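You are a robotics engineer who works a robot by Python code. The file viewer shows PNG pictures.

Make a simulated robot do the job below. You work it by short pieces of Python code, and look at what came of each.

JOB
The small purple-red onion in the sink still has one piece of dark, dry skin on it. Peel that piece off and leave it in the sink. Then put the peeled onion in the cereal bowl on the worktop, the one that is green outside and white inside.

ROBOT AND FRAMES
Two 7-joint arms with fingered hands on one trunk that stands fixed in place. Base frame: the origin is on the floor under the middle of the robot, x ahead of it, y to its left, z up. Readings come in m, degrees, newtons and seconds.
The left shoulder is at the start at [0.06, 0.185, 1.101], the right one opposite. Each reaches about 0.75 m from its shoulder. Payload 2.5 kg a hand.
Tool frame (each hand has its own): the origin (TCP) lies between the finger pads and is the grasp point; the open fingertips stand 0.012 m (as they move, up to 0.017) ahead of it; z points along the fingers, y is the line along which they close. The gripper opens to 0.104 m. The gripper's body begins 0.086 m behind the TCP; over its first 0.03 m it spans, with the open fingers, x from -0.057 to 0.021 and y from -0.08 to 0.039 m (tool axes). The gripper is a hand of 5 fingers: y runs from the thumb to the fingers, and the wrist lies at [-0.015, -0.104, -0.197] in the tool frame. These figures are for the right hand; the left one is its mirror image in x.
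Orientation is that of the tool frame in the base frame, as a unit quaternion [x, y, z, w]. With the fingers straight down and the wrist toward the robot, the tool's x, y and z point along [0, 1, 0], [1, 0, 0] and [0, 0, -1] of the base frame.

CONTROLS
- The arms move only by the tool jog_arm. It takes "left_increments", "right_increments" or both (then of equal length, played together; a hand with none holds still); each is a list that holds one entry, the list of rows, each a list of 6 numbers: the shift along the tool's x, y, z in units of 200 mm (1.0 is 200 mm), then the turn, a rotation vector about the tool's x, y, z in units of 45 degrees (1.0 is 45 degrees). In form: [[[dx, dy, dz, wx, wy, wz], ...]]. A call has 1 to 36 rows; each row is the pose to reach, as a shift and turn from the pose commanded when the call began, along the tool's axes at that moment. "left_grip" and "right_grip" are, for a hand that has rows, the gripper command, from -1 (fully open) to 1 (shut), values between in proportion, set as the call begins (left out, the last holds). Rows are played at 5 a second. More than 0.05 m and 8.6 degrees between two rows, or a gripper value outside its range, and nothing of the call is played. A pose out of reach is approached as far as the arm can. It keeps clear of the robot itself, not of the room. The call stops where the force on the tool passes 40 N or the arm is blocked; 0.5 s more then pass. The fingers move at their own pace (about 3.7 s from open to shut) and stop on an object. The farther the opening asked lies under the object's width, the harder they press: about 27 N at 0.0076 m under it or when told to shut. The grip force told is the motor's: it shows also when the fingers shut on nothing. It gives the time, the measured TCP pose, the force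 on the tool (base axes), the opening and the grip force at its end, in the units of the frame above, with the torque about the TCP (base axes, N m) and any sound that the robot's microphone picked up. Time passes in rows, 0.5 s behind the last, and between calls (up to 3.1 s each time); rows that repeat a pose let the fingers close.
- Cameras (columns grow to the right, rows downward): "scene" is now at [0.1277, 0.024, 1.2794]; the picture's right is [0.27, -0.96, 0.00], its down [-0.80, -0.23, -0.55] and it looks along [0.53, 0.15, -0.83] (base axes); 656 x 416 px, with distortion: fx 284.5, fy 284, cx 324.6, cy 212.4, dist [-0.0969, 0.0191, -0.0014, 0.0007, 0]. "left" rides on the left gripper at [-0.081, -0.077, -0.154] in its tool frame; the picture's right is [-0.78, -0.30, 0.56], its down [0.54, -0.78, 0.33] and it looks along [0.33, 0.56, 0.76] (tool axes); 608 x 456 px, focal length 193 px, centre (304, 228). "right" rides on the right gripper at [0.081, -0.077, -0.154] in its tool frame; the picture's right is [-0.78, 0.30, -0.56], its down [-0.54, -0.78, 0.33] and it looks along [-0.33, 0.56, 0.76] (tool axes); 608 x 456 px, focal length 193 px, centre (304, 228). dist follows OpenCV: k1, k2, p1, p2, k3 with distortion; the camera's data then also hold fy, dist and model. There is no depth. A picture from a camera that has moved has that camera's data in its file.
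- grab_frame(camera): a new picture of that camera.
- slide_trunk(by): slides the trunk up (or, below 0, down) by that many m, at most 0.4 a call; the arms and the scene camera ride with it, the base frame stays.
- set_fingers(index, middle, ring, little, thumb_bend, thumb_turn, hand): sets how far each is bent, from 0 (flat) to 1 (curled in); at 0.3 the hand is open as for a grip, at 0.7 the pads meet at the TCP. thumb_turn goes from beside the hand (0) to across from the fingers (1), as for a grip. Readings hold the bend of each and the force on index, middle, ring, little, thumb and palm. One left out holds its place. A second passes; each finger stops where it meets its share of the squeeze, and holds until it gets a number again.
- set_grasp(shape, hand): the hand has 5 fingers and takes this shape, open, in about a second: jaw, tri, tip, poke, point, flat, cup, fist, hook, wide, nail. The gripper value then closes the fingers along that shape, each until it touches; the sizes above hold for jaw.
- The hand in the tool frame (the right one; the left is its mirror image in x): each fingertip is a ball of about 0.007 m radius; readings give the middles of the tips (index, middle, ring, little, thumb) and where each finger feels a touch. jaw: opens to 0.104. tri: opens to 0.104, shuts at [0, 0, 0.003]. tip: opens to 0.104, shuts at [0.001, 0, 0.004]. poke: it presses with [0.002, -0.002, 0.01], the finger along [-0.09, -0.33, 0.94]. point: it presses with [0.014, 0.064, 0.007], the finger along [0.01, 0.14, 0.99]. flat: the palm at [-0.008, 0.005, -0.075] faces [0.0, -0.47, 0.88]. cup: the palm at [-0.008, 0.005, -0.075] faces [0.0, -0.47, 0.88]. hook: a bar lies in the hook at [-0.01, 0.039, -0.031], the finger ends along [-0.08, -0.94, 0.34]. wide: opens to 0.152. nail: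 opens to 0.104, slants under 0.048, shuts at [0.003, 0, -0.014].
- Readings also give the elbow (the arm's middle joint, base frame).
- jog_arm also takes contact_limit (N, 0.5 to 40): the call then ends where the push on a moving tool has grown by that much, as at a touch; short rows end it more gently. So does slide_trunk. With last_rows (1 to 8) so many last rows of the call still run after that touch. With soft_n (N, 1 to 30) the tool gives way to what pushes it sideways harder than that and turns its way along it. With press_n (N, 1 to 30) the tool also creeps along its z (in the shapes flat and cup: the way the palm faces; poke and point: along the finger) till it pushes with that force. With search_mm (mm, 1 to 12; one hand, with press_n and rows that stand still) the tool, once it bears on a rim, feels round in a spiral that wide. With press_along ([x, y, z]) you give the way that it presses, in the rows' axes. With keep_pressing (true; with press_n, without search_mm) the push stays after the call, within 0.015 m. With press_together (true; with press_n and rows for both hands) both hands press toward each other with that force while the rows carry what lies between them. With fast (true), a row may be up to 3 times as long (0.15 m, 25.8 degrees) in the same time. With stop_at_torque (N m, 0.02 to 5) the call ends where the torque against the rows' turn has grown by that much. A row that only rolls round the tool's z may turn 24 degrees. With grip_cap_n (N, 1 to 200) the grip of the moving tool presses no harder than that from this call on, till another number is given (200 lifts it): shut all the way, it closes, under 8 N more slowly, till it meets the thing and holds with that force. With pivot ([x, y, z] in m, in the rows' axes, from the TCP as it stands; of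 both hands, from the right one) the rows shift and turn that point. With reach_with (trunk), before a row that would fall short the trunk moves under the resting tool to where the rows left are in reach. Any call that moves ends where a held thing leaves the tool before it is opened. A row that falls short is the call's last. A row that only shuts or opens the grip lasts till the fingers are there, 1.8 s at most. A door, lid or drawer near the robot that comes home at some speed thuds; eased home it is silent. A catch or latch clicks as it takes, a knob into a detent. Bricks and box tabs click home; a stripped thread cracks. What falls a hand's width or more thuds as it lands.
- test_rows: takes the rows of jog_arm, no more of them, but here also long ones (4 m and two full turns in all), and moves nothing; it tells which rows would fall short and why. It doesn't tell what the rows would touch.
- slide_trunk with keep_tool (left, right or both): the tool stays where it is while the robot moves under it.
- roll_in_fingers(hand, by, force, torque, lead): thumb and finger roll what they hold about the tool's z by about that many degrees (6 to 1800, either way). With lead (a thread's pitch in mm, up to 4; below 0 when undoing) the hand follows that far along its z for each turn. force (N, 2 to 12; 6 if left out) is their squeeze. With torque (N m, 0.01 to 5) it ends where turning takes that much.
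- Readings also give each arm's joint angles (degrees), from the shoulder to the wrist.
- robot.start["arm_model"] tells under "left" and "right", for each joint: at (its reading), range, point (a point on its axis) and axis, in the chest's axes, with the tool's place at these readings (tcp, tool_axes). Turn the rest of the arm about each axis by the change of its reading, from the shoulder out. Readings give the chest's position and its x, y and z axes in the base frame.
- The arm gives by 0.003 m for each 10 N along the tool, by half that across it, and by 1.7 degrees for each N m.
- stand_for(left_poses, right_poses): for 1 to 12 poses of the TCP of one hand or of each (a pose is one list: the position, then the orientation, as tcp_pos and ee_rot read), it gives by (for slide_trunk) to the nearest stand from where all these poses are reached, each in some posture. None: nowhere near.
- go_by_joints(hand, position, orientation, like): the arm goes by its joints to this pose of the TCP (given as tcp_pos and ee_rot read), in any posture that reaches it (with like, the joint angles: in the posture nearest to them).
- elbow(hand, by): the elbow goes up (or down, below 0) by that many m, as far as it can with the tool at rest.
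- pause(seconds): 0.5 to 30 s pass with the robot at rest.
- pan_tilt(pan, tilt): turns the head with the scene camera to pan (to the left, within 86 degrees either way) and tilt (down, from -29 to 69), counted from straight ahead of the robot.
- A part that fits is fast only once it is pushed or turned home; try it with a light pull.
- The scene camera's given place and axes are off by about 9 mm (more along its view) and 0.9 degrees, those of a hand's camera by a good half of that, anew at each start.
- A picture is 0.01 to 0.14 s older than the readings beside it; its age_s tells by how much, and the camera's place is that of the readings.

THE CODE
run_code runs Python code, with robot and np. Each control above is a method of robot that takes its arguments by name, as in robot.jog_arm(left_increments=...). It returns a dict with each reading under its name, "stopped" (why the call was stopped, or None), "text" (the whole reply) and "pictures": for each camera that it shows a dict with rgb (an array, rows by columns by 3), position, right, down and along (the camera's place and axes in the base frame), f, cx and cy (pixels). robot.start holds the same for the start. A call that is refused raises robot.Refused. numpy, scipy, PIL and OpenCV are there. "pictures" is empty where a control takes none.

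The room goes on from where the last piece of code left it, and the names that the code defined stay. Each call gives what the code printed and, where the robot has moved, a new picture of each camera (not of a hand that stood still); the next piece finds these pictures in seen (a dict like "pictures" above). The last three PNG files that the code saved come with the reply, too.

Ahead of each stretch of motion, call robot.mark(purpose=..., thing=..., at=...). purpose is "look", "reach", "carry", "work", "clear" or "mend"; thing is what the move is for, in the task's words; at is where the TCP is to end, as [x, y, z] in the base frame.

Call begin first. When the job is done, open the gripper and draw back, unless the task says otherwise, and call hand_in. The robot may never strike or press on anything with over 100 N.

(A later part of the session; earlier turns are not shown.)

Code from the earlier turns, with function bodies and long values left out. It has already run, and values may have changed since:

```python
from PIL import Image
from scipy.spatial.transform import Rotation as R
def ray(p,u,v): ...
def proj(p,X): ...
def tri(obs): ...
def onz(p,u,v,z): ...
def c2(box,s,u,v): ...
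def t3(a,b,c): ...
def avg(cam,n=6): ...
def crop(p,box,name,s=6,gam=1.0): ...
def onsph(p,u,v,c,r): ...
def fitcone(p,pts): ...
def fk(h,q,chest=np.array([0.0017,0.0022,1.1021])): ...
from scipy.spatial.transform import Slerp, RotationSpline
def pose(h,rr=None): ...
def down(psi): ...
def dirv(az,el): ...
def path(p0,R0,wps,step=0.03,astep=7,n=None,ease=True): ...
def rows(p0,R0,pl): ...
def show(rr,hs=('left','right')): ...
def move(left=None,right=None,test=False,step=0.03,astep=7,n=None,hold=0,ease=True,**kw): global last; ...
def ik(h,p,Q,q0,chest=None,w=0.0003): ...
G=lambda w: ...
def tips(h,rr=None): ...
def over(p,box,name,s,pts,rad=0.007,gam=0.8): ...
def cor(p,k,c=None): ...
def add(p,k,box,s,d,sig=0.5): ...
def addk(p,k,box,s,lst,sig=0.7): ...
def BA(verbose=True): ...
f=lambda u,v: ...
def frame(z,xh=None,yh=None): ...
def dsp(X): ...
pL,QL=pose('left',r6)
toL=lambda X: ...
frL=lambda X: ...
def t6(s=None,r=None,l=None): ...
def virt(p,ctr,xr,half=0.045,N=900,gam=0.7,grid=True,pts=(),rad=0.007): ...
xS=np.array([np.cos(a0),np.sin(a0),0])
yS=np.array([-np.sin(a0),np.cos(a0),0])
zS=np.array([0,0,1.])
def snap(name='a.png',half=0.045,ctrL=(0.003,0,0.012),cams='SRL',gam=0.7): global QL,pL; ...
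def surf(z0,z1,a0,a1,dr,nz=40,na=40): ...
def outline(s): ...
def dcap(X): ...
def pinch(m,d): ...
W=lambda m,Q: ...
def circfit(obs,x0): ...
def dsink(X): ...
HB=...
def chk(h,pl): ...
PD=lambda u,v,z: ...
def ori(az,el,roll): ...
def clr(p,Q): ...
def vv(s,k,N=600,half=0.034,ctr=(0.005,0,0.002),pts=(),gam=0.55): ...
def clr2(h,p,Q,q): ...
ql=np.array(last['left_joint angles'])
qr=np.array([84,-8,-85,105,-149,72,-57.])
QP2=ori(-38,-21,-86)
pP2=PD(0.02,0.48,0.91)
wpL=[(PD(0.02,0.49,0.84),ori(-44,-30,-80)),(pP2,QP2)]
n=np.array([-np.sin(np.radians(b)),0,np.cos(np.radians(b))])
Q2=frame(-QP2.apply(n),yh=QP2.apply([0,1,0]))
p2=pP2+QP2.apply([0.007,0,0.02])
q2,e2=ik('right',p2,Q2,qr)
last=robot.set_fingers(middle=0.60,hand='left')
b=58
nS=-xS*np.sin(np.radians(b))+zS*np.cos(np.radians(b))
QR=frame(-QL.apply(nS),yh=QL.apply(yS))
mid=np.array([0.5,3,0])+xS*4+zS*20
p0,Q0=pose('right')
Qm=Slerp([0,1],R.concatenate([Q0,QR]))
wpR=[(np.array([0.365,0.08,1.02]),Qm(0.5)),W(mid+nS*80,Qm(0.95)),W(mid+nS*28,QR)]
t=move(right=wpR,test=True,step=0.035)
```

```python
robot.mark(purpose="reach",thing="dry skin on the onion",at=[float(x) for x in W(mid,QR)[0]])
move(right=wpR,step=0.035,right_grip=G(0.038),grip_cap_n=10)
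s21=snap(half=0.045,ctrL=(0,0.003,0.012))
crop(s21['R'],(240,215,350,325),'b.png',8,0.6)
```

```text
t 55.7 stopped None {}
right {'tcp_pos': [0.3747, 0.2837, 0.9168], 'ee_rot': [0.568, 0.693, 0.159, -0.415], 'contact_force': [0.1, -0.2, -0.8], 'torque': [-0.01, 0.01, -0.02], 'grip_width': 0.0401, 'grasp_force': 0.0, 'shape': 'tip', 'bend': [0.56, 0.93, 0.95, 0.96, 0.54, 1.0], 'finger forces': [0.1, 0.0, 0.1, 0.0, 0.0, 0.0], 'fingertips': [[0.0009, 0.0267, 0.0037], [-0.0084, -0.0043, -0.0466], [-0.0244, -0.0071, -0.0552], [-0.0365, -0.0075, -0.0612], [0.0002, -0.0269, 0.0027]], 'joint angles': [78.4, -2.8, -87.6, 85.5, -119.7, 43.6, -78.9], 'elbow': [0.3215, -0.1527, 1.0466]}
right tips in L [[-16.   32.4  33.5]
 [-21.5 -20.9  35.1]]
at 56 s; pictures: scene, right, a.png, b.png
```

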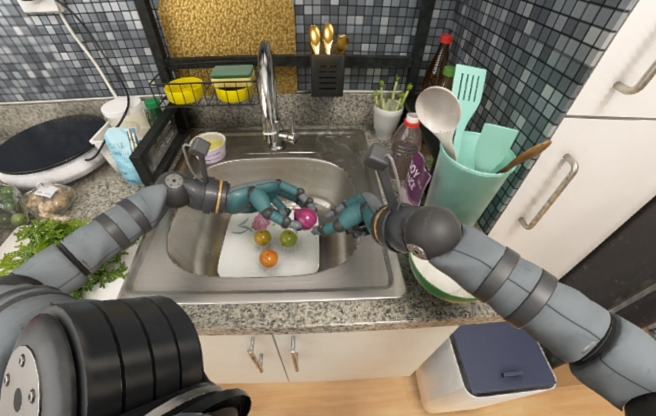

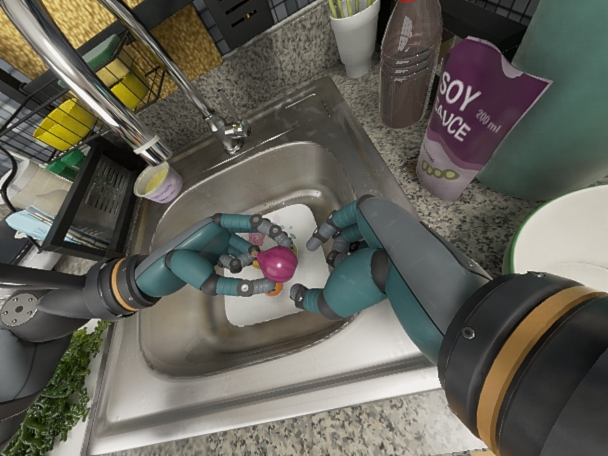

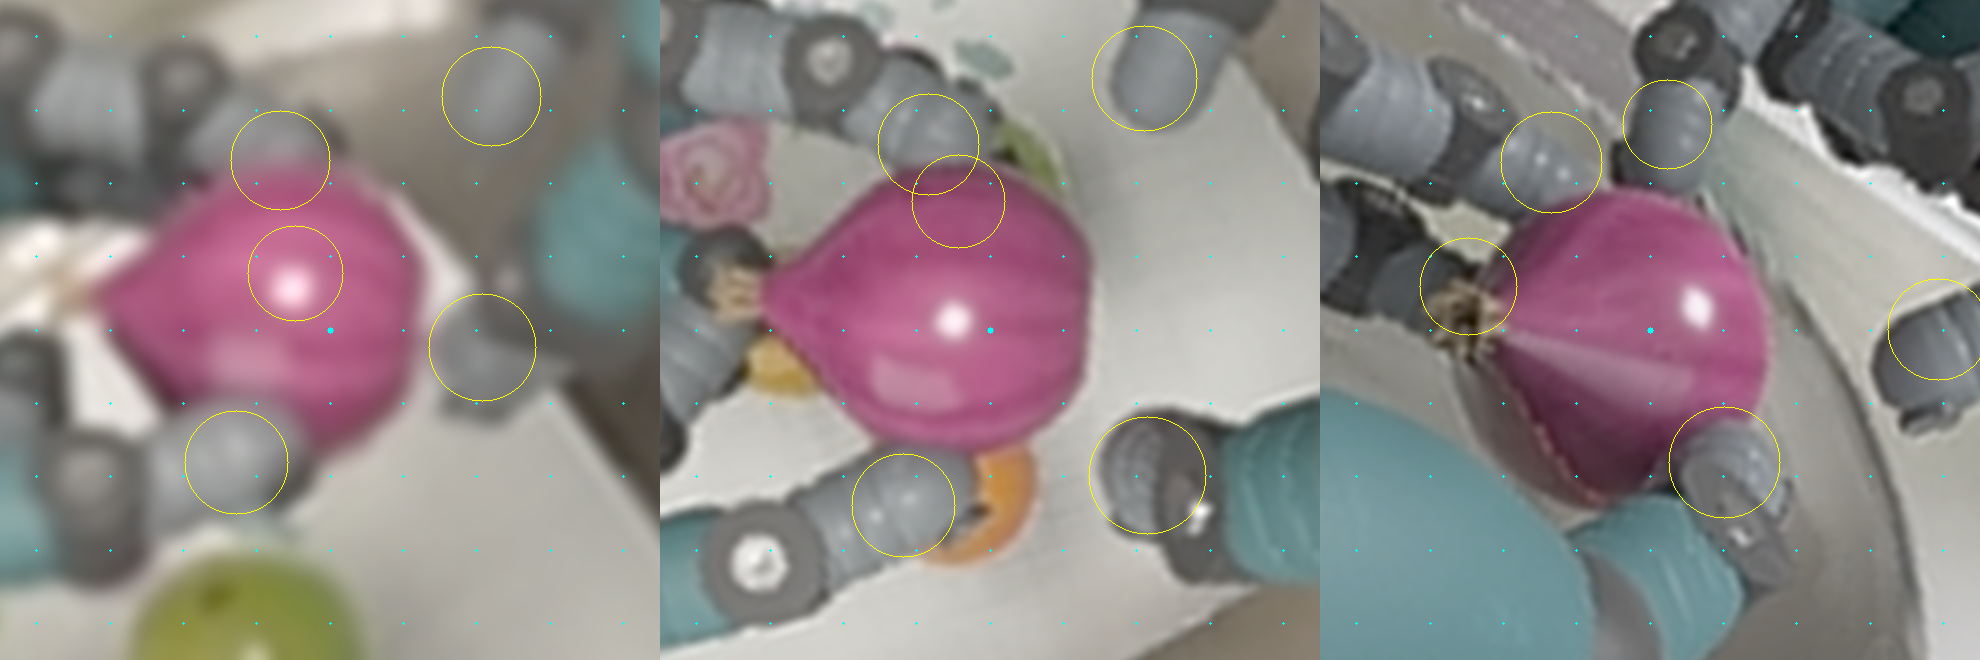

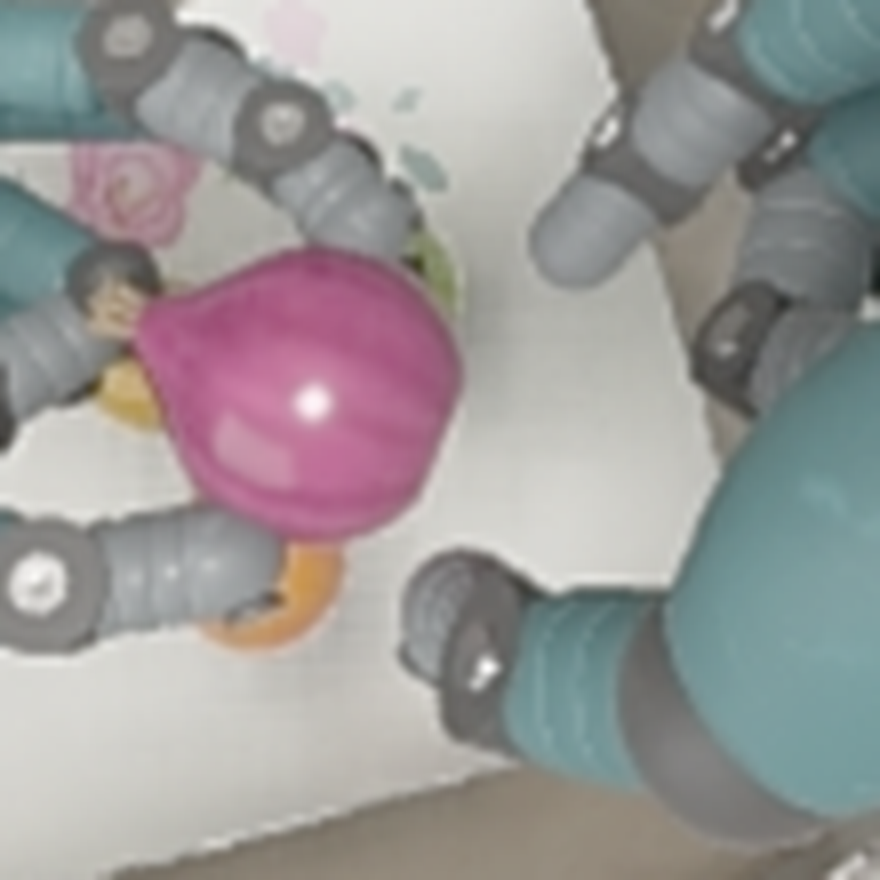

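```python
move(right=[W(mid,QR)],n=3)
print((toL(tips('right')[[0,4]])*1000).round(1))
if max(last['right_finger forces'])<0.5:
    p0,Q0=pose('right')
    pl=[W(mid+xS*d-zS*e,QR) for d,e in ((0,0),(0.5,0),(1.5,0.3),(3,0.5),(4.5,0.8),(6,1),(7.5,1.2))]
    robot.mark(purpose="work",thing="dry skin on the onion",at=[float(x) for x in pl[-1][0]])
    last=robot.jog_arm(right_increments=[rows(p0,Q0,pl)],right_grip=G(0.018),grip_cap_n=3); show(last)
s22=snap(half=0.045,ctrL=(0,0.003,0.012))
crop(s22['S'],(240,185,350,295),'c.png',8,0.7)
```

```text
t 56.6 stopped None {}
right {'tcp_pos': [0.3622, 0.3026, 0.9011], 'ee_rot': [0.571, 0.687, 0.162, -0.419], 'contact_force': [0.8, 0.0, 0.0], 'torque': [0.0, 0.02, 0.0], 'grip_width': 0.04, 'grasp_force': 0.1, 'shape': 'tip', 'bend': [0.56, 0.93, 0.95, 0.96, 0.54, 1.0], 'finger forces': [0.1, 0.0, 0.0, 0.1, 0.0, 0.0], 'fingertips': [[0.0009, 0.0267, 0.0037], [-0.0084, -0.0043, -0.0466], [-0.0244, -0.0071, -0.0552], [-0.0365, -0.0075, -0.0612], [0.0002, -0.0269, 0.0027]], 'joint angles': [76.1, -6.6, -88.9, 82.8, -124.1, 42.9, -75.6], 'elbow': [0.3196, -0.1345, 1.0363]}
[[  6.9  28.3  18.8]
 [  1.2 -25.   19.9]]
t 58.5 stopped None {}
left {'tcp_pos': [0.3572, 0.3212, 0.9114], 'ee_rot': [0.451, 0.678, -0.402, 0.419], 'contact_force': [-0.3, 0.3, 0.1], 'torque': [0.0, -0.04, 0.01], 'grip_width': 0.0332, 'grasp_force': 9.1, 'shape': 'fingers', 'bend': [0.55, 0.55, 1.0, 1.0, 0.57, 1.0], 'finger forces': [6.9, 2.2, 0.0, 0.0, 8.6, 0.0], 'fingertips': [[-0.0098, 0.0263, 0.004], [0.0126, 0.0264, 0.0042], [0.0249, -0.0046, -0.0661], [0.0369, -0.0048, -0.0703], [0.0, -0.0214, 0.0014]], 'touch': [[-0.0081, 0.0217, 0.0046], [0.0094, 0.0216, 0.0052], None, None, [-0.0009, -0.0169, 0.0041]], 'joint angles': [132.4, 125.4, -134.5, 105.9, 128.8,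 -50.8, 13.1], 'elbow': [-0.0367, 0.4113, 0.9917]}
right {'tcp_pos': [0.3618, 0.3039, 0.8947], 'ee_rot': [0.574, 0.688, 0.158, -0.416], 'contact_force': [-0.9, -0.8, 0.4], 'torque': [-0.03, -0.01, 0.0], 'grip_width': 0.0275, 'grasp_force': 3.4, 'shape': 'tip', 'bend': [0.63, 0.97, 0.98, 0.99, 0.59, 1.0], 'finger forces': [0.6, 0.0, 0.0, 0.0, 0.6, 0.0], 'fingertips': [[-0.001, 0.0167, 0.0028], [-0.009, -0.0046, -0.0523], [-0.0248, -0.0064, -0.0596], [-0.0356, -0.0063, -0.0662], [-0.0002, -0.02, 0.0014]], 'touch': [[0.005, 0.0137, 0.0029], None, None, None, [0.0045, -0.0142, 0.0029]], 'joint angles': [75.8, -7.5, -89.5, 81.7, -124.1, 43.0, -75.8], 'elbow': [0.3171, -0.131, 1.0339]}
right tips in L [[ 14.2  18.8  21.8]
 [  9.  -17.5  21.7]]
at 58 s; pictures: scene, right, a.png, c.png
```

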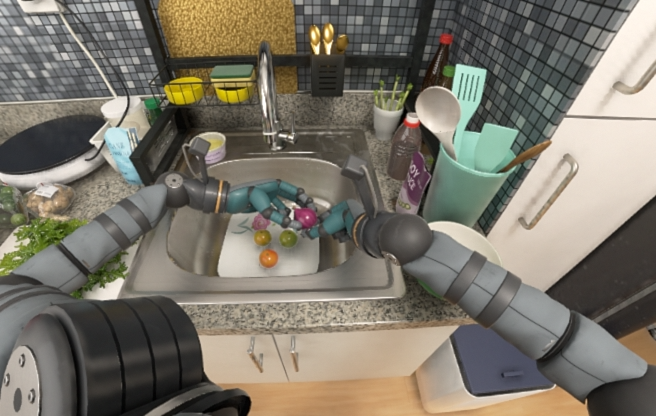

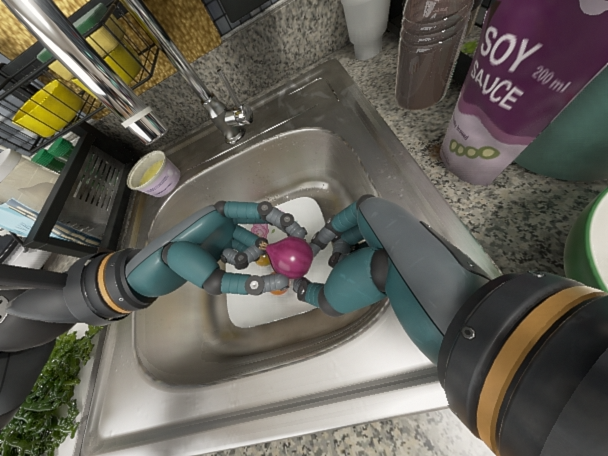

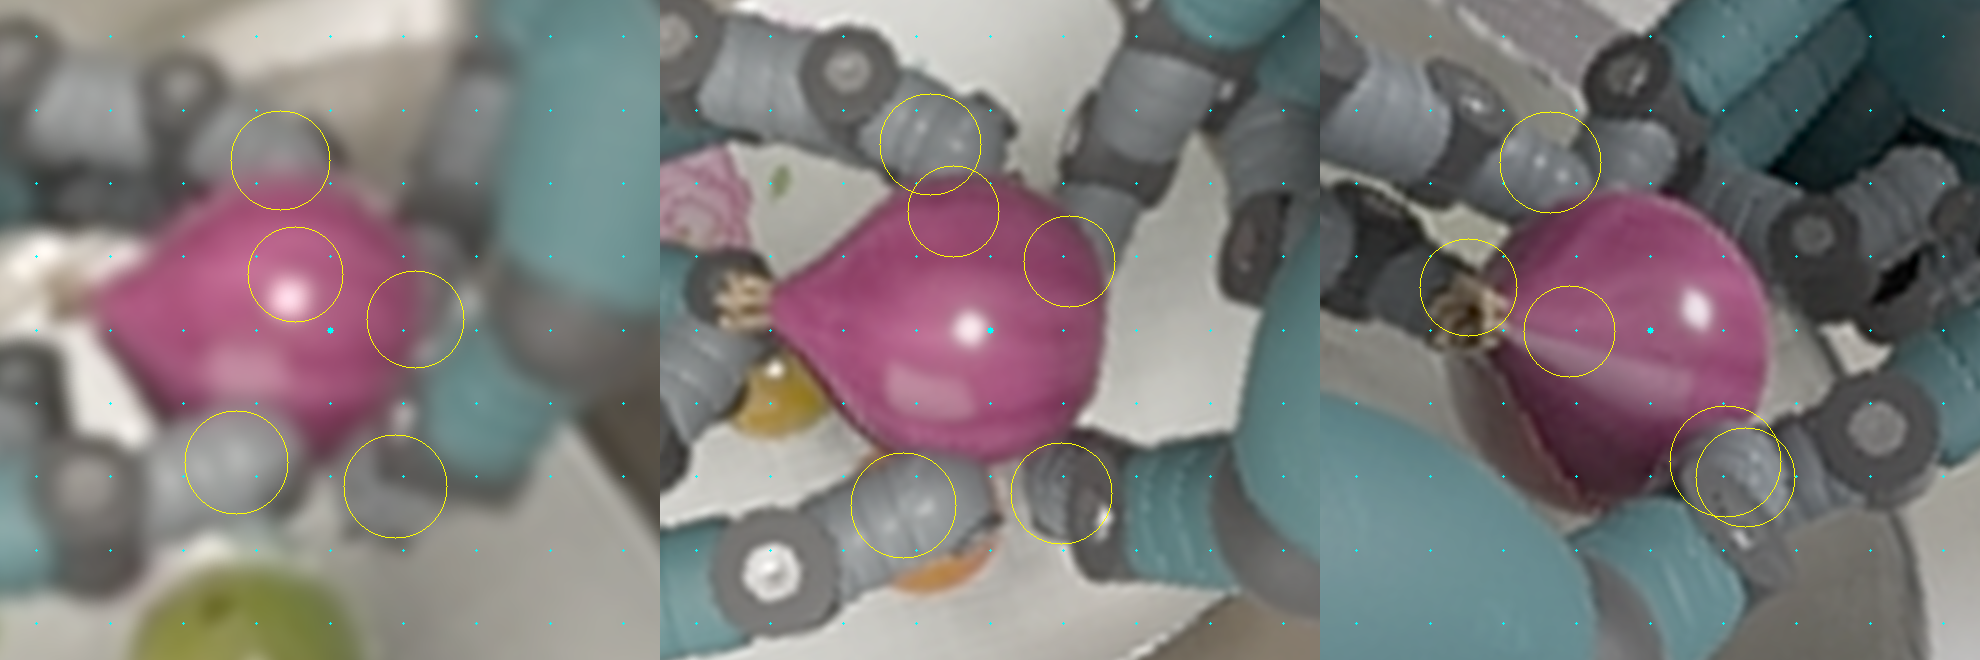

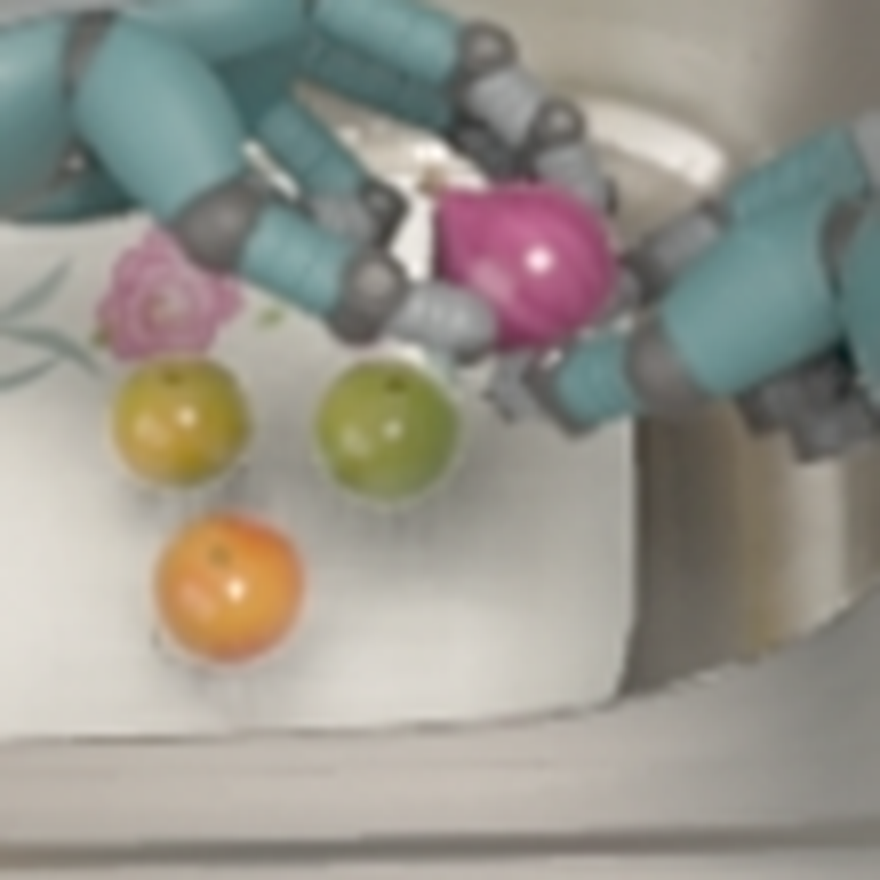

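```python
p0,Q0=pose('right')
pl=[(p0+QL.apply(np.array(d)/1000),Q0) for d in ([0.3,0.3,-1.5],[0.8,0.6,-3],[1.5,0.8,-4.5],[2.5,1,-6])]
last=robot.jog_arm(right_increments=[rows(p0,Q0,pl)],contact_limit=6,grip_cap_n=5); show(last)
s23=snap(half=0.045,ctrL=(0,0.003,0.012))
crop(s23['S'],(240,185,350,295),'c.png',8,0.7)
p,Q=pose('right')
print([ (toL(p+Q.apply(t))*1000).round(1) for t in last.get('right_touch',[]) if t])
```

```text
t 59.8 stopped None {}
left {'tcp_pos': [0.3581, 0.3228, 0.9101], 'ee_rot': [0.449, 0.68, -0.4, 0.421], 'contact_force': [-0.3, 3.8, 1.4], 'torque': [0.05, 0.02, 0.05], 'grip_width': 0.0332, 'grasp_force': 9.9, 'shape': 'fingers', 'bend': [0.55, 0.55, 1.0, 1.0, 0.57, 1.0], 'finger forces': [7.3, 3.2, 0.1, 0.0, 9.2, 0.0], 'fingertips': [[-0.0098, 0.0263, 0.004], [0.0126, 0.0264, 0.0042], [0.0249, -0.0046, -0.0661], [0.0369, -0.0048, -0.0703], [0.0, -0.0214, 0.0014]], 'touch': [[-0.0082, 0.0222, 0.0053], [0.0111, 0.0215, 0.0079], None, None, [-0.0018, -0.0167, 0.0046]], 'joint angles': [132.4, 125.3, -134.3, 105.8, 128.8, -50.8, 13.1], 'elbow': [-0.0369, 0.4141, 0.9919]}
right {'tcp_pos': [0.3611, 0.3096, 0.893], 'ee_rot': [0.575, 0.689, 0.157, -0.414], 'contact_force': [0.4, -3.3, -0.1], 'torque': [-0.03, 0.0, -0.01], 'grip_width': 0.0218, 'grasp_force': 4.9, 'shape': 'tip', 'bend': [0.64, 0.98, 0.99, 1.0, 0.61, 1.0], 'finger forces': [3.7, 0.0, 0.0, 0.0, 2.3, 0.0], 'fingertips': [[0.0009, 0.0136, 0.0032], [-0.0085, -0.0025, -0.0552], [-0.0249, -0.0051, -0.0619], [-0.0367, -0.0068, -0.0664], [0.0005, -0.0182, 0.0015]], 'touch': [[0.0054, 0.014, 0.002], None, None, None, [0.004, -0.0136, 0.0001]], 'joint angles': [75.7, -8.6, -89.6, 80.5, -124.3, 43.0, -75.7], 'elbow': [0.3171, -0.1244, 1.0349]}
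right tips in L [[ 15.1  15.4  16.1]
 [ 10.8 -16.2  16.9]]
[array([11.8, 16.1, 12.9]), array([  8.3, -11.3,  14.7])]
at 60 s; pictures: scene, right, a.png, c.png
```

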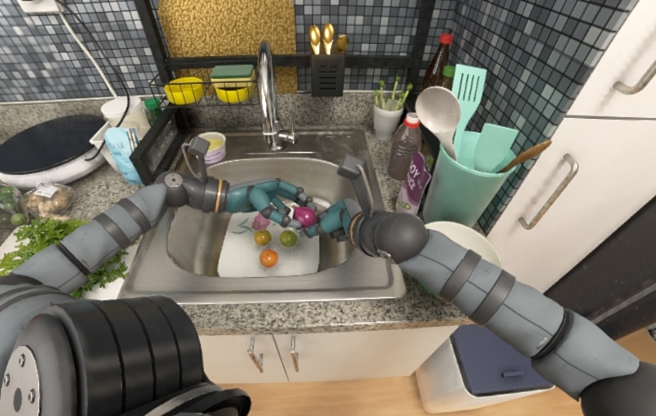

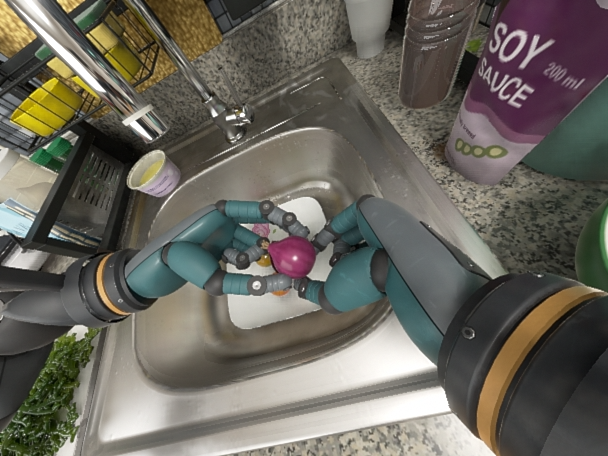

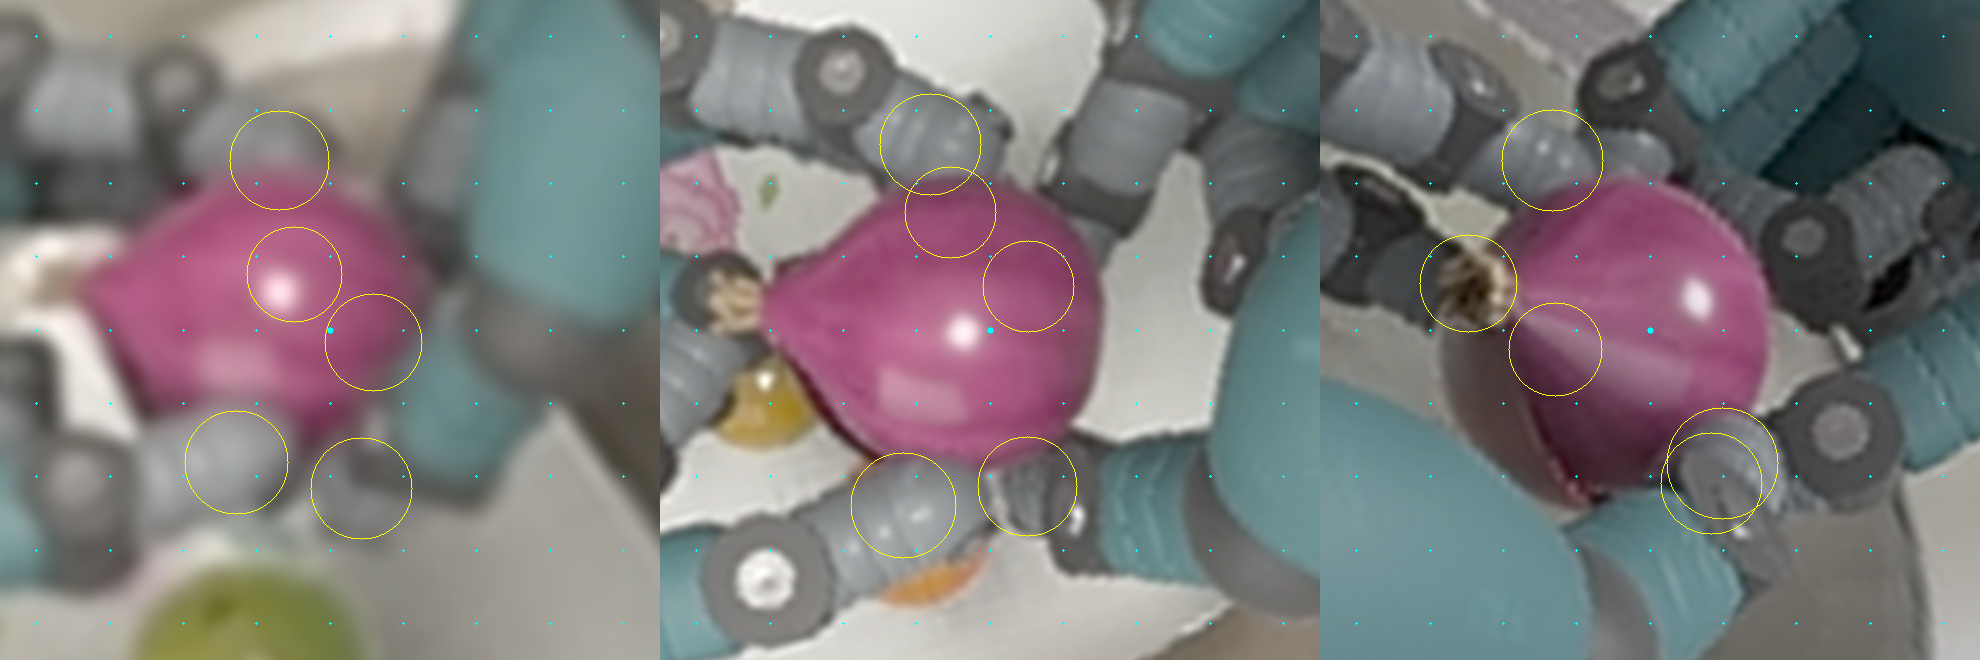

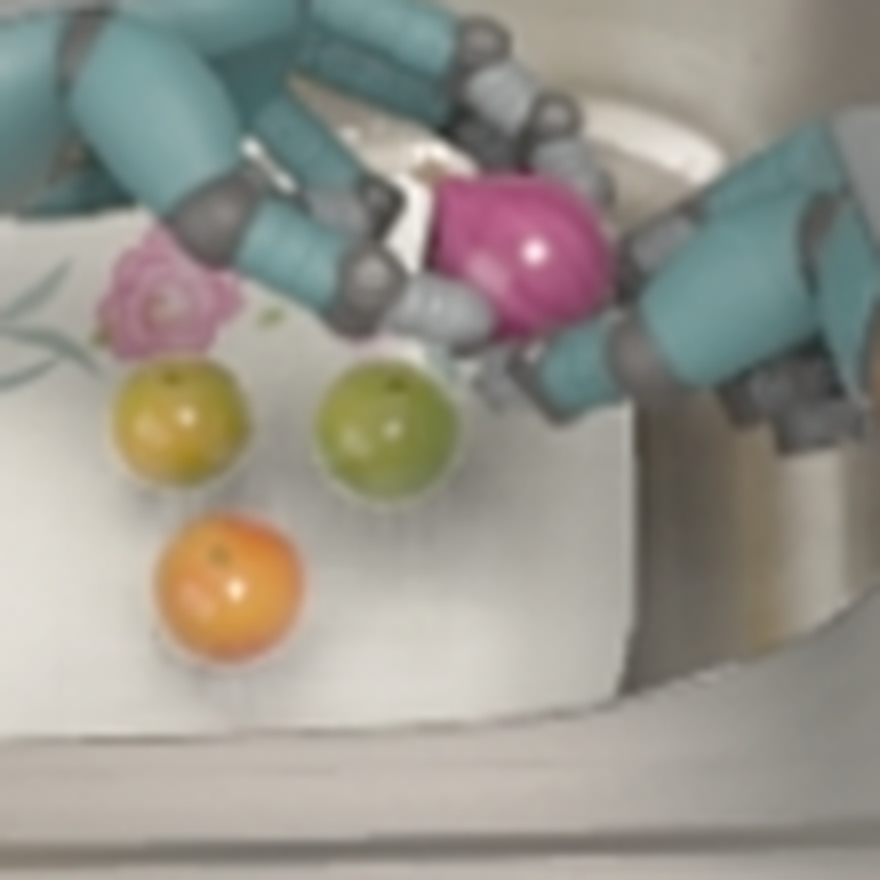

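```python
p0,Q0=pose('right')
pl=[(p0+QL.apply(np.array(d)/1000),Q0) for d in ([2,0.3,-1.2],[4.5,0.6,-3],[7,0.9,-5.5],[10,1.2,-8.5],[14,1.5,-11],[20,1.5,-12],[27,1.5,-11])]
robot.mark(purpose="work",thing="dry skin on the onion",at=[float(x) for x in pl[-1][0]])
print([round(clr2('right',p,Q,np.array(last['right_joint angles'])),3) for p,Q in pl])
last=robot.jog_arm(right_increments=[rows(p0,Q0,pl)],contact_limit=4); show(last)
s24=snap(half=0.06,ctrL=(0.01,0.003,0.008))
crop(s24['S'],(240,185,350,295),'c.png',8,0.7)
p,Q=pose('right')
print([ (toL(p+Q.apply(t))*1000).round(1) for t in last.get('right_touch',[]) if t])
```

```text
[np.float64(0.019), np.float64(0.018), np.float64(0.017), np.float64(0.017), np.float64(0.016), np.float64(0.014), np.float64(0.011)]
t 61.2 stopped stopped in row 5 (right hand): the force on the tool changed by as much as was asked (hand on the other arm); the commanded pose now lies on the row's line, as far along as the tool got {}
left {'tcp_pos': [0.3583, 0.3253, 0.912], 'ee_rot': [0.449, 0.681, -0.396, 0.422], 'contact_force': [0.7, 1.2, 0.3], 'torque': [0.02, -0.02, 0.05], 'grip_width': 0.0332, 'grasp_force': 9.6, 'shape': 'fingers', 'bend': [0.55, 0.54, 1.0, 1.0, 0.57, 1.0], 'finger forces': [7.8, 3.4, 0.1, 0.0, 8.3, 0.0], 'fingertips': [[-0.0098, 0.0263, 0.004], [0.0126, 0.0264, 0.0042], [0.0249, -0.0046, -0.0661], [0.0369, -0.0048, -0.0703], [0.0, -0.0214, 0.0014]], 'touch': [[-0.0087, 0.0221, 0.0053], [0.0117, 0.0231, 0.0079], None, None, [-0.0012, -0.0162, 0.0042]], 'joint angles': [132.2, 125.4, -133.8, 105.7, 128.7, -50.7, 13.3], 'elbow': [-0.0407, 0.4119, 0.9942]}
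right {'tcp_pos': [0.3594, 0.3171, 0.8879], 'ee_rot': [0.577, 0.686, 0.156, -0.415], 'contact_force': [-0.4, -1.6, -0.3], 'torque': [0.0, 0.01, -0.02], 'grip_width': 0.0157, 'grasp_force': 2.1, 'shape': 'tip', 'bend': [0.67, 0.97, 0.98, 0.99, 0.64, 1.0], 'finger forces': [0.0, 0.1, 0.0, 0.0, 0.9, 0.0], 'fingertips': [[0.0007, 0.0102, 0.0029], [-0.0086, -0.0029, -0.0532], [-0.0253, -0.0048, -0.06], [-0.0366, -0.0078, -0.0653], [0.0003, -0.0149, 0.0017]], 'touch': [[0.0062, 0.0211, -0.003], None, None, None, [0.0062, -0.013, -0.0029]], 'joint angles': [75.1, -10.2, -90.1, 78.6, -124.8, 42.6, -75.5], 'elbow': [0.3119, -0.1183, 1.0334]}
right tips in L [[ 23.   12.6  13.9]
 [ 19.6 -12.3  14.2]]
[array([16.3, 24.3, 12.6]), array([12.9, -9.6, 11.6])]
at 61 s; pictures: scene, right, a.png, c.png
```

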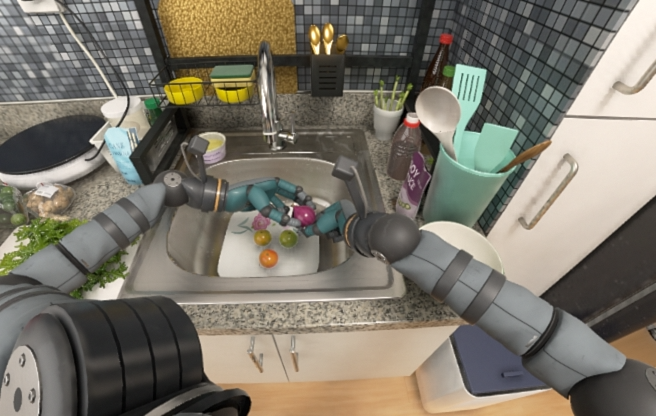

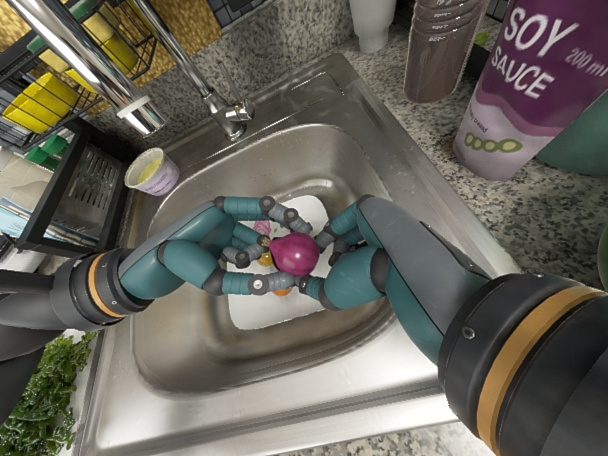

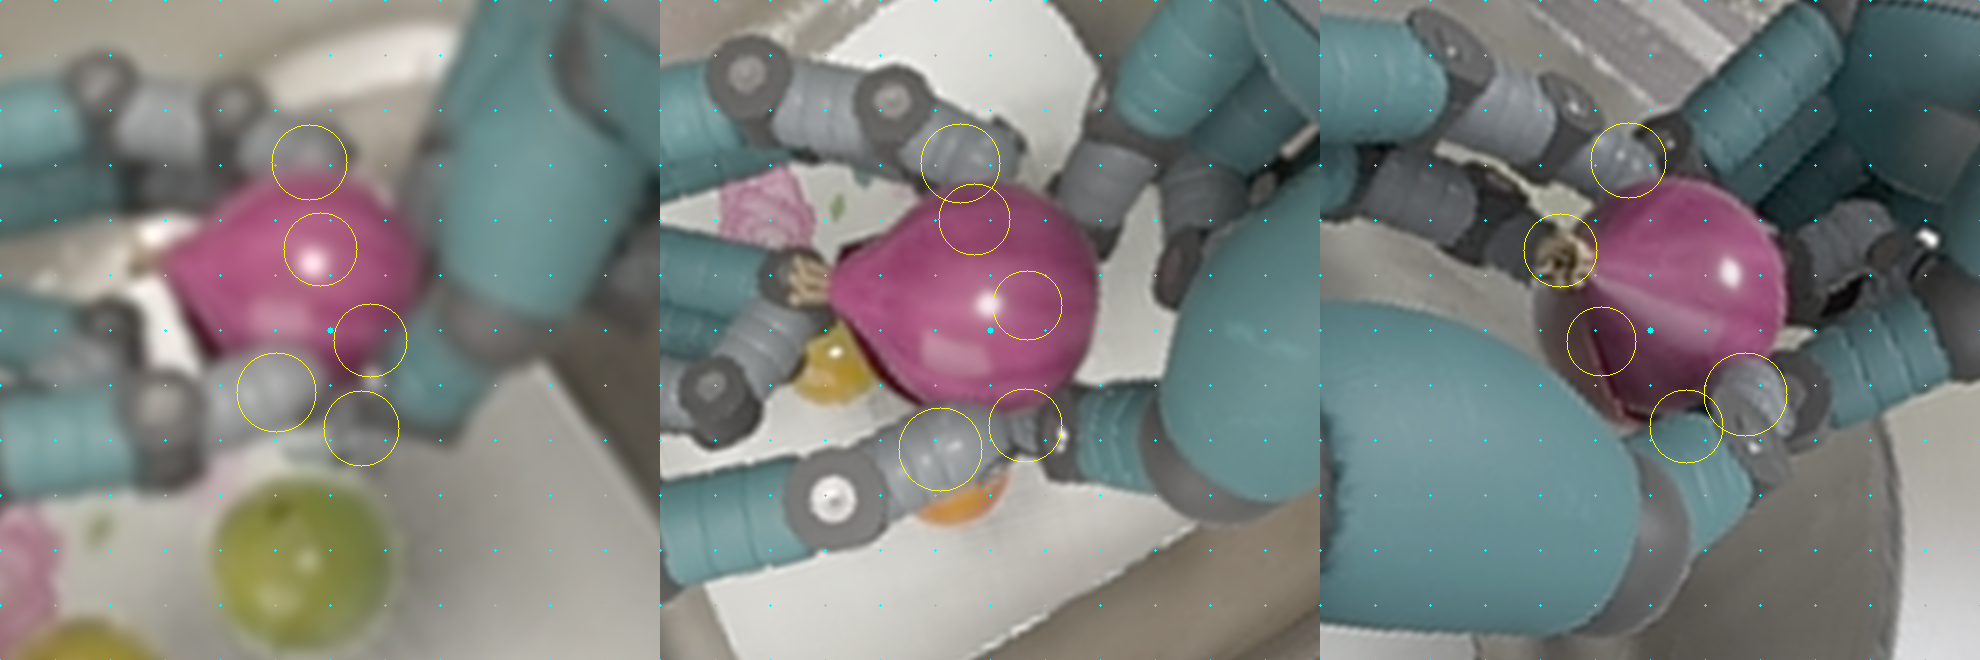

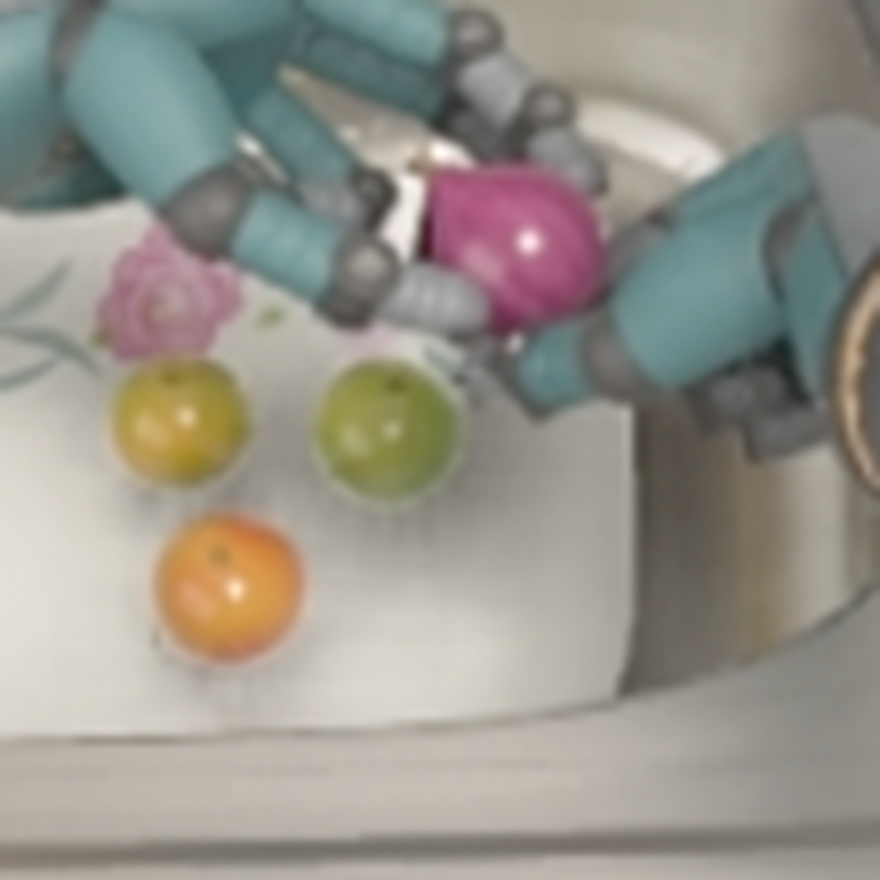

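```python
p0,Q0=pose('right')
pl=[(p0+QL.apply(np.array(d)/1000),Q0) for d in ([3,-1,0.5],[5,-1.5,4],[3,-1.5,13],[-4,-1,22],[-12,-1,27])]
print([round(clr2('right',p,Q,np.array(last['right_joint angles'])),3) for p,Q in pl])
robot.mark(purpose="clear",thing="dry skin",at=[float(x) for x in pl[-1][0]])
last=robot.jog_arm(right_increments=[rows(p0,Q0,pl)]); show(last)
s25=snap(half=0.06,ctrL=(0.01,0.003,0.008))
crop(s25['S'],(240,185,350,295),'c.png',8,0.7)
```

```text
[np.float64(0.014), np.float64(0.011), np.float64(0.007), np.float64(0.007), np.float64(0.006)]
t 62.6 stopped None {}
left {'tcp_pos': [0.3573, 0.3245, 0.9109], 'ee_rot': [0.448, 0.68, -0.398, 0.422], 'contact_force': [-0.5, -0.1, -0.9], 'torque': [-0.03, 0.01, -0.01], 'grip_width': 0.0332, 'grasp_force': 9.7, 'shape': 'fingers', 'bend': [0.55, 0.55, 1.0, 1.0, 0.57, 1.0], 'finger forces': [7.3, 2.2, 0.0, 0.1, 8.5, 0.0], 'fingertips': [[-0.0098, 0.0263, 0.004], [0.0126, 0.0264, 0.0042], [0.0249, -0.0046, -0.0661], [0.0369, -0.0048, -0.0703], [0.0, -0.0214, 0.0014]], 'touch': [[-0.0079, 0.0221, 0.0054], [0.0094, 0.0209, 0.0048], None, None, [-0.0011, -0.0153, 0.0046]], 'joint angles': [132.3, 125.4, -134.0, 105.6, 128.8, -50.8, 13.2], 'elbow': [-0.0373, 0.4113, 0.991]}
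right {'tcp_pos': [0.3674, 0.2869, 0.8906], 'ee_rot': [0.576, 0.687, 0.156, -0.415], 'contact_force': [-0.2, -0.4, 0.5], 'torque': [0.0, 0.0, -0.03], 'grip_width': 0.0184, 'grasp_force': 0.2, 'shape': 'tip', 'bend': [0.62, 0.93, 0.95, 0.96, 0.62, 1.0], 'finger forces': [0.1, 0.0, 0.0, 0.0, 0.0, 0.1], 'fingertips': [[-0.0003, 0.0158, 0.0039], [-0.0092, -0.0035, -0.0479], [-0.0245, -0.0071, -0.0547], [-0.0357, -0.0083, -0.0602], [-0.0002, -0.0173, 0.0031]], 'joint angles': [75.8, -4.0, -89.8, 84.5, -123.8, 42.7, -76.1], 'elbow': [0.3212, -0.1451, 1.0323]}
right tips in L [[ 11.2  17.7  42. ]
 [  7.2 -15.2  41.6]]
at 63 s; pictures: scene, right, a.png, c.png
```

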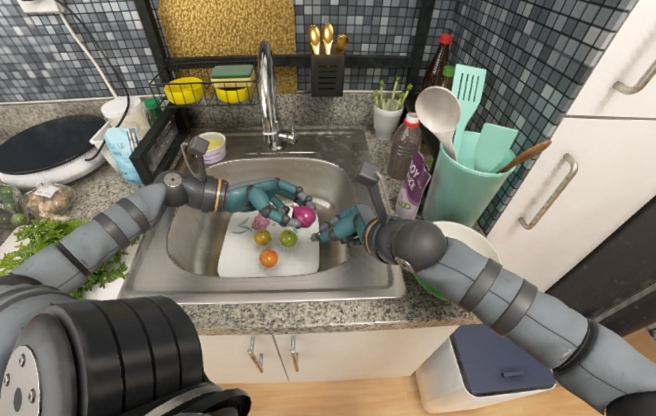

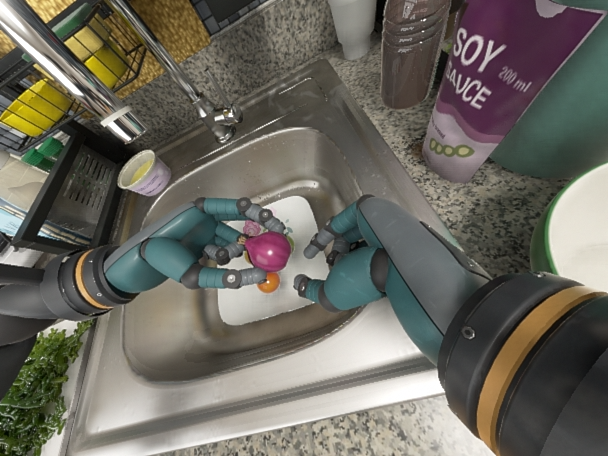

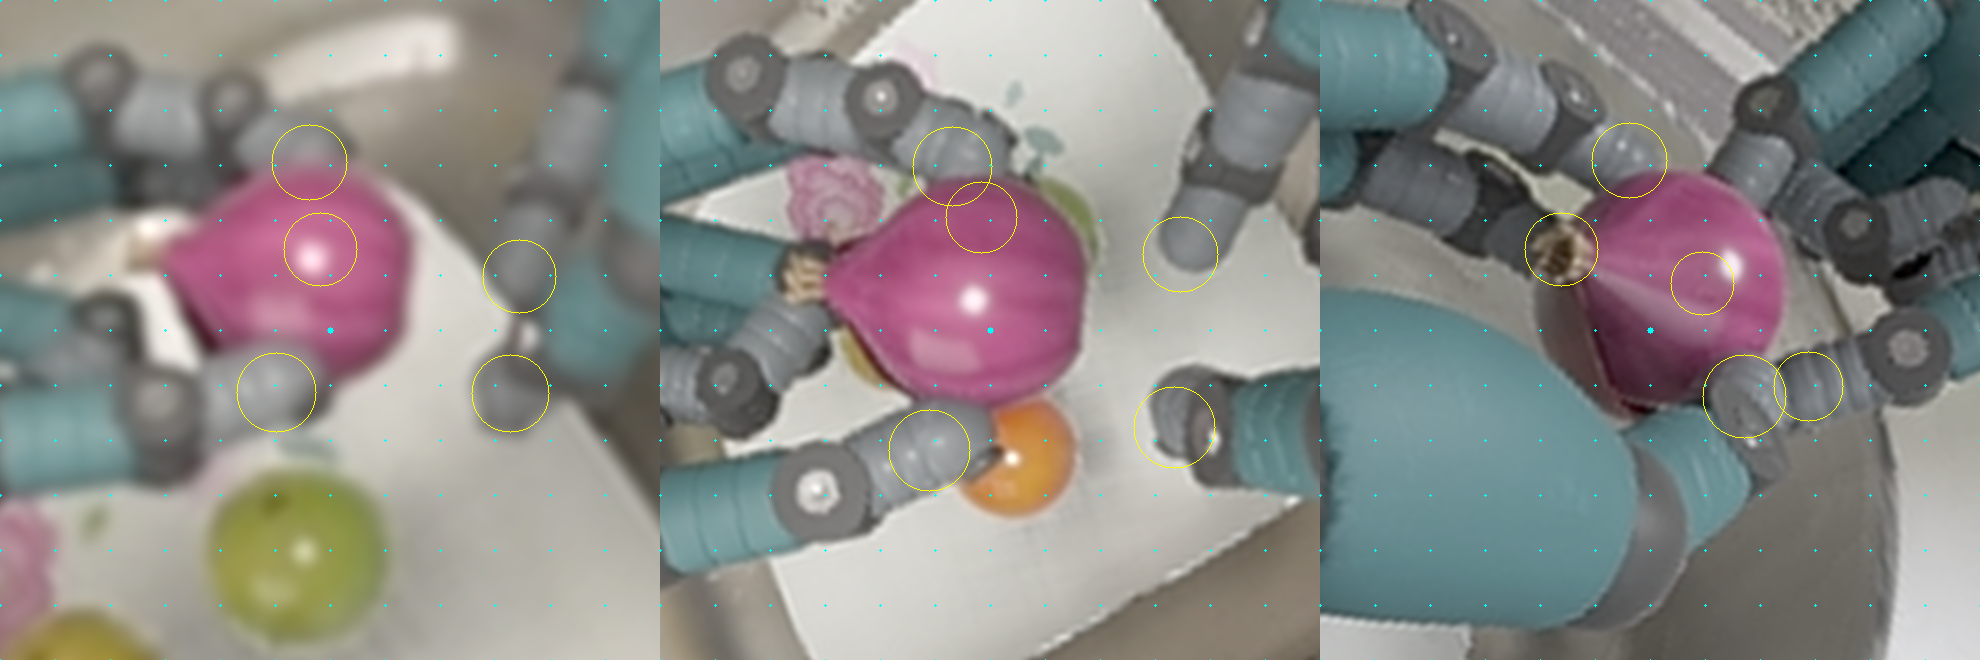

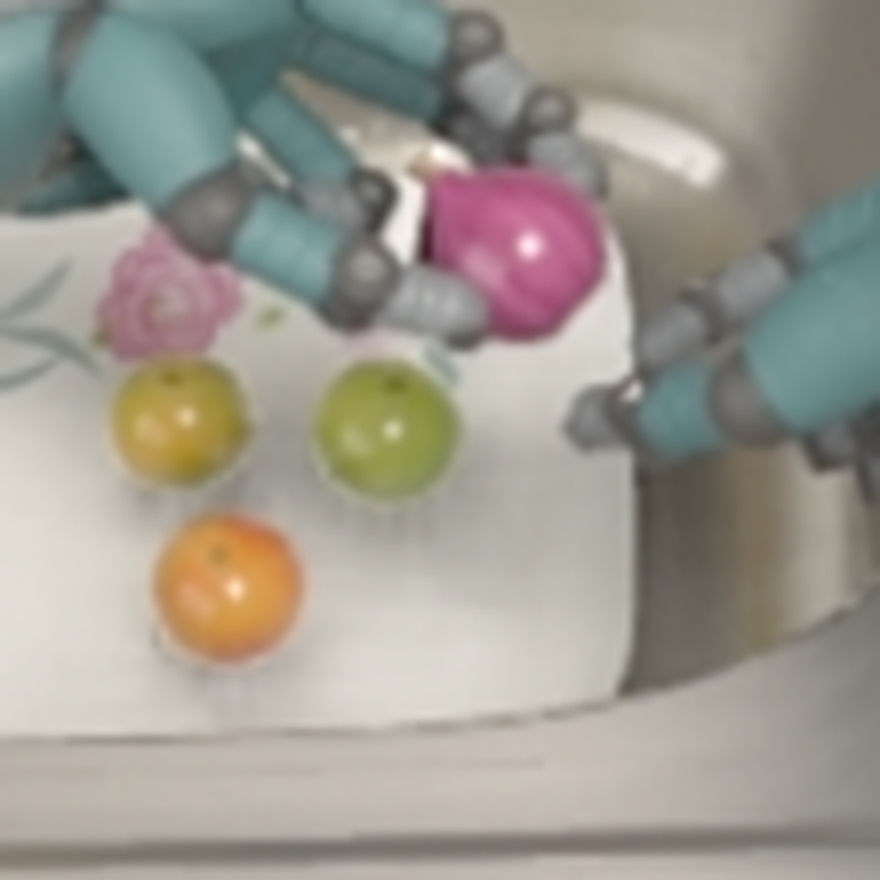

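```python
robot.mark(purpose="work",thing="dry skin, let go into the sink",at=last['left_tcp_pos'])
last=robot.set_fingers(middle=0.49,hand='left'); show(last,['left'])
s26=snap(half=0.05,ctrL=(0.01,0.003,0.004))
crop(s26['S'],(240,185,350,295),'c.png',8,0.7)
Image.fromarray(s26['R']['rgb']).save('b.png')
```

```text
t 63.5 stopped None {}
left {'tcp_pos': [0.3573, 0.3246, 0.9108], 'ee_rot': [0.448, 0.68, -0.398, 0.422], 'contact_force': [-0.1, -0.2, -0.2], 'mean force': [0.2, -0.18, -0.3], 'torque': [0.0, 0.02, -0.01], 'grip_width': 0.0332, 'grasp_force': 7.7, 'shape': 'fingers', 'bend': [0.54, 0.49, 1.0, 1.0, 0.57, 1.0], 'finger forces': [7.9, 0.1, 0.0, 0.0, 7.6, 0.0], 'fingertips': [[-0.0099, 0.0269, 0.0051], [0.0118, 0.0331, 0.0047], [0.0249, -0.0046, -0.0661], [0.0369, -0.0048, -0.0703], [-0.0004, -0.0217, 0.0016]], 'touch': [[-0.0075, 0.0214, 0.0054], None, None, None, [0.0006, -0.0147, 0.005]], 'joint angles': [132.3, 125.4, -134.0, 105.6, 128.8, -50.8, 13.2], 'elbow': [-0.0373, 0.4113, 0.991]}
right tips in L [[ 11.5  17.6  41.6]
 [  7.4 -15.2  41.2]]
at 64 s; pictures: scene, a.png, c.png, b.png
```

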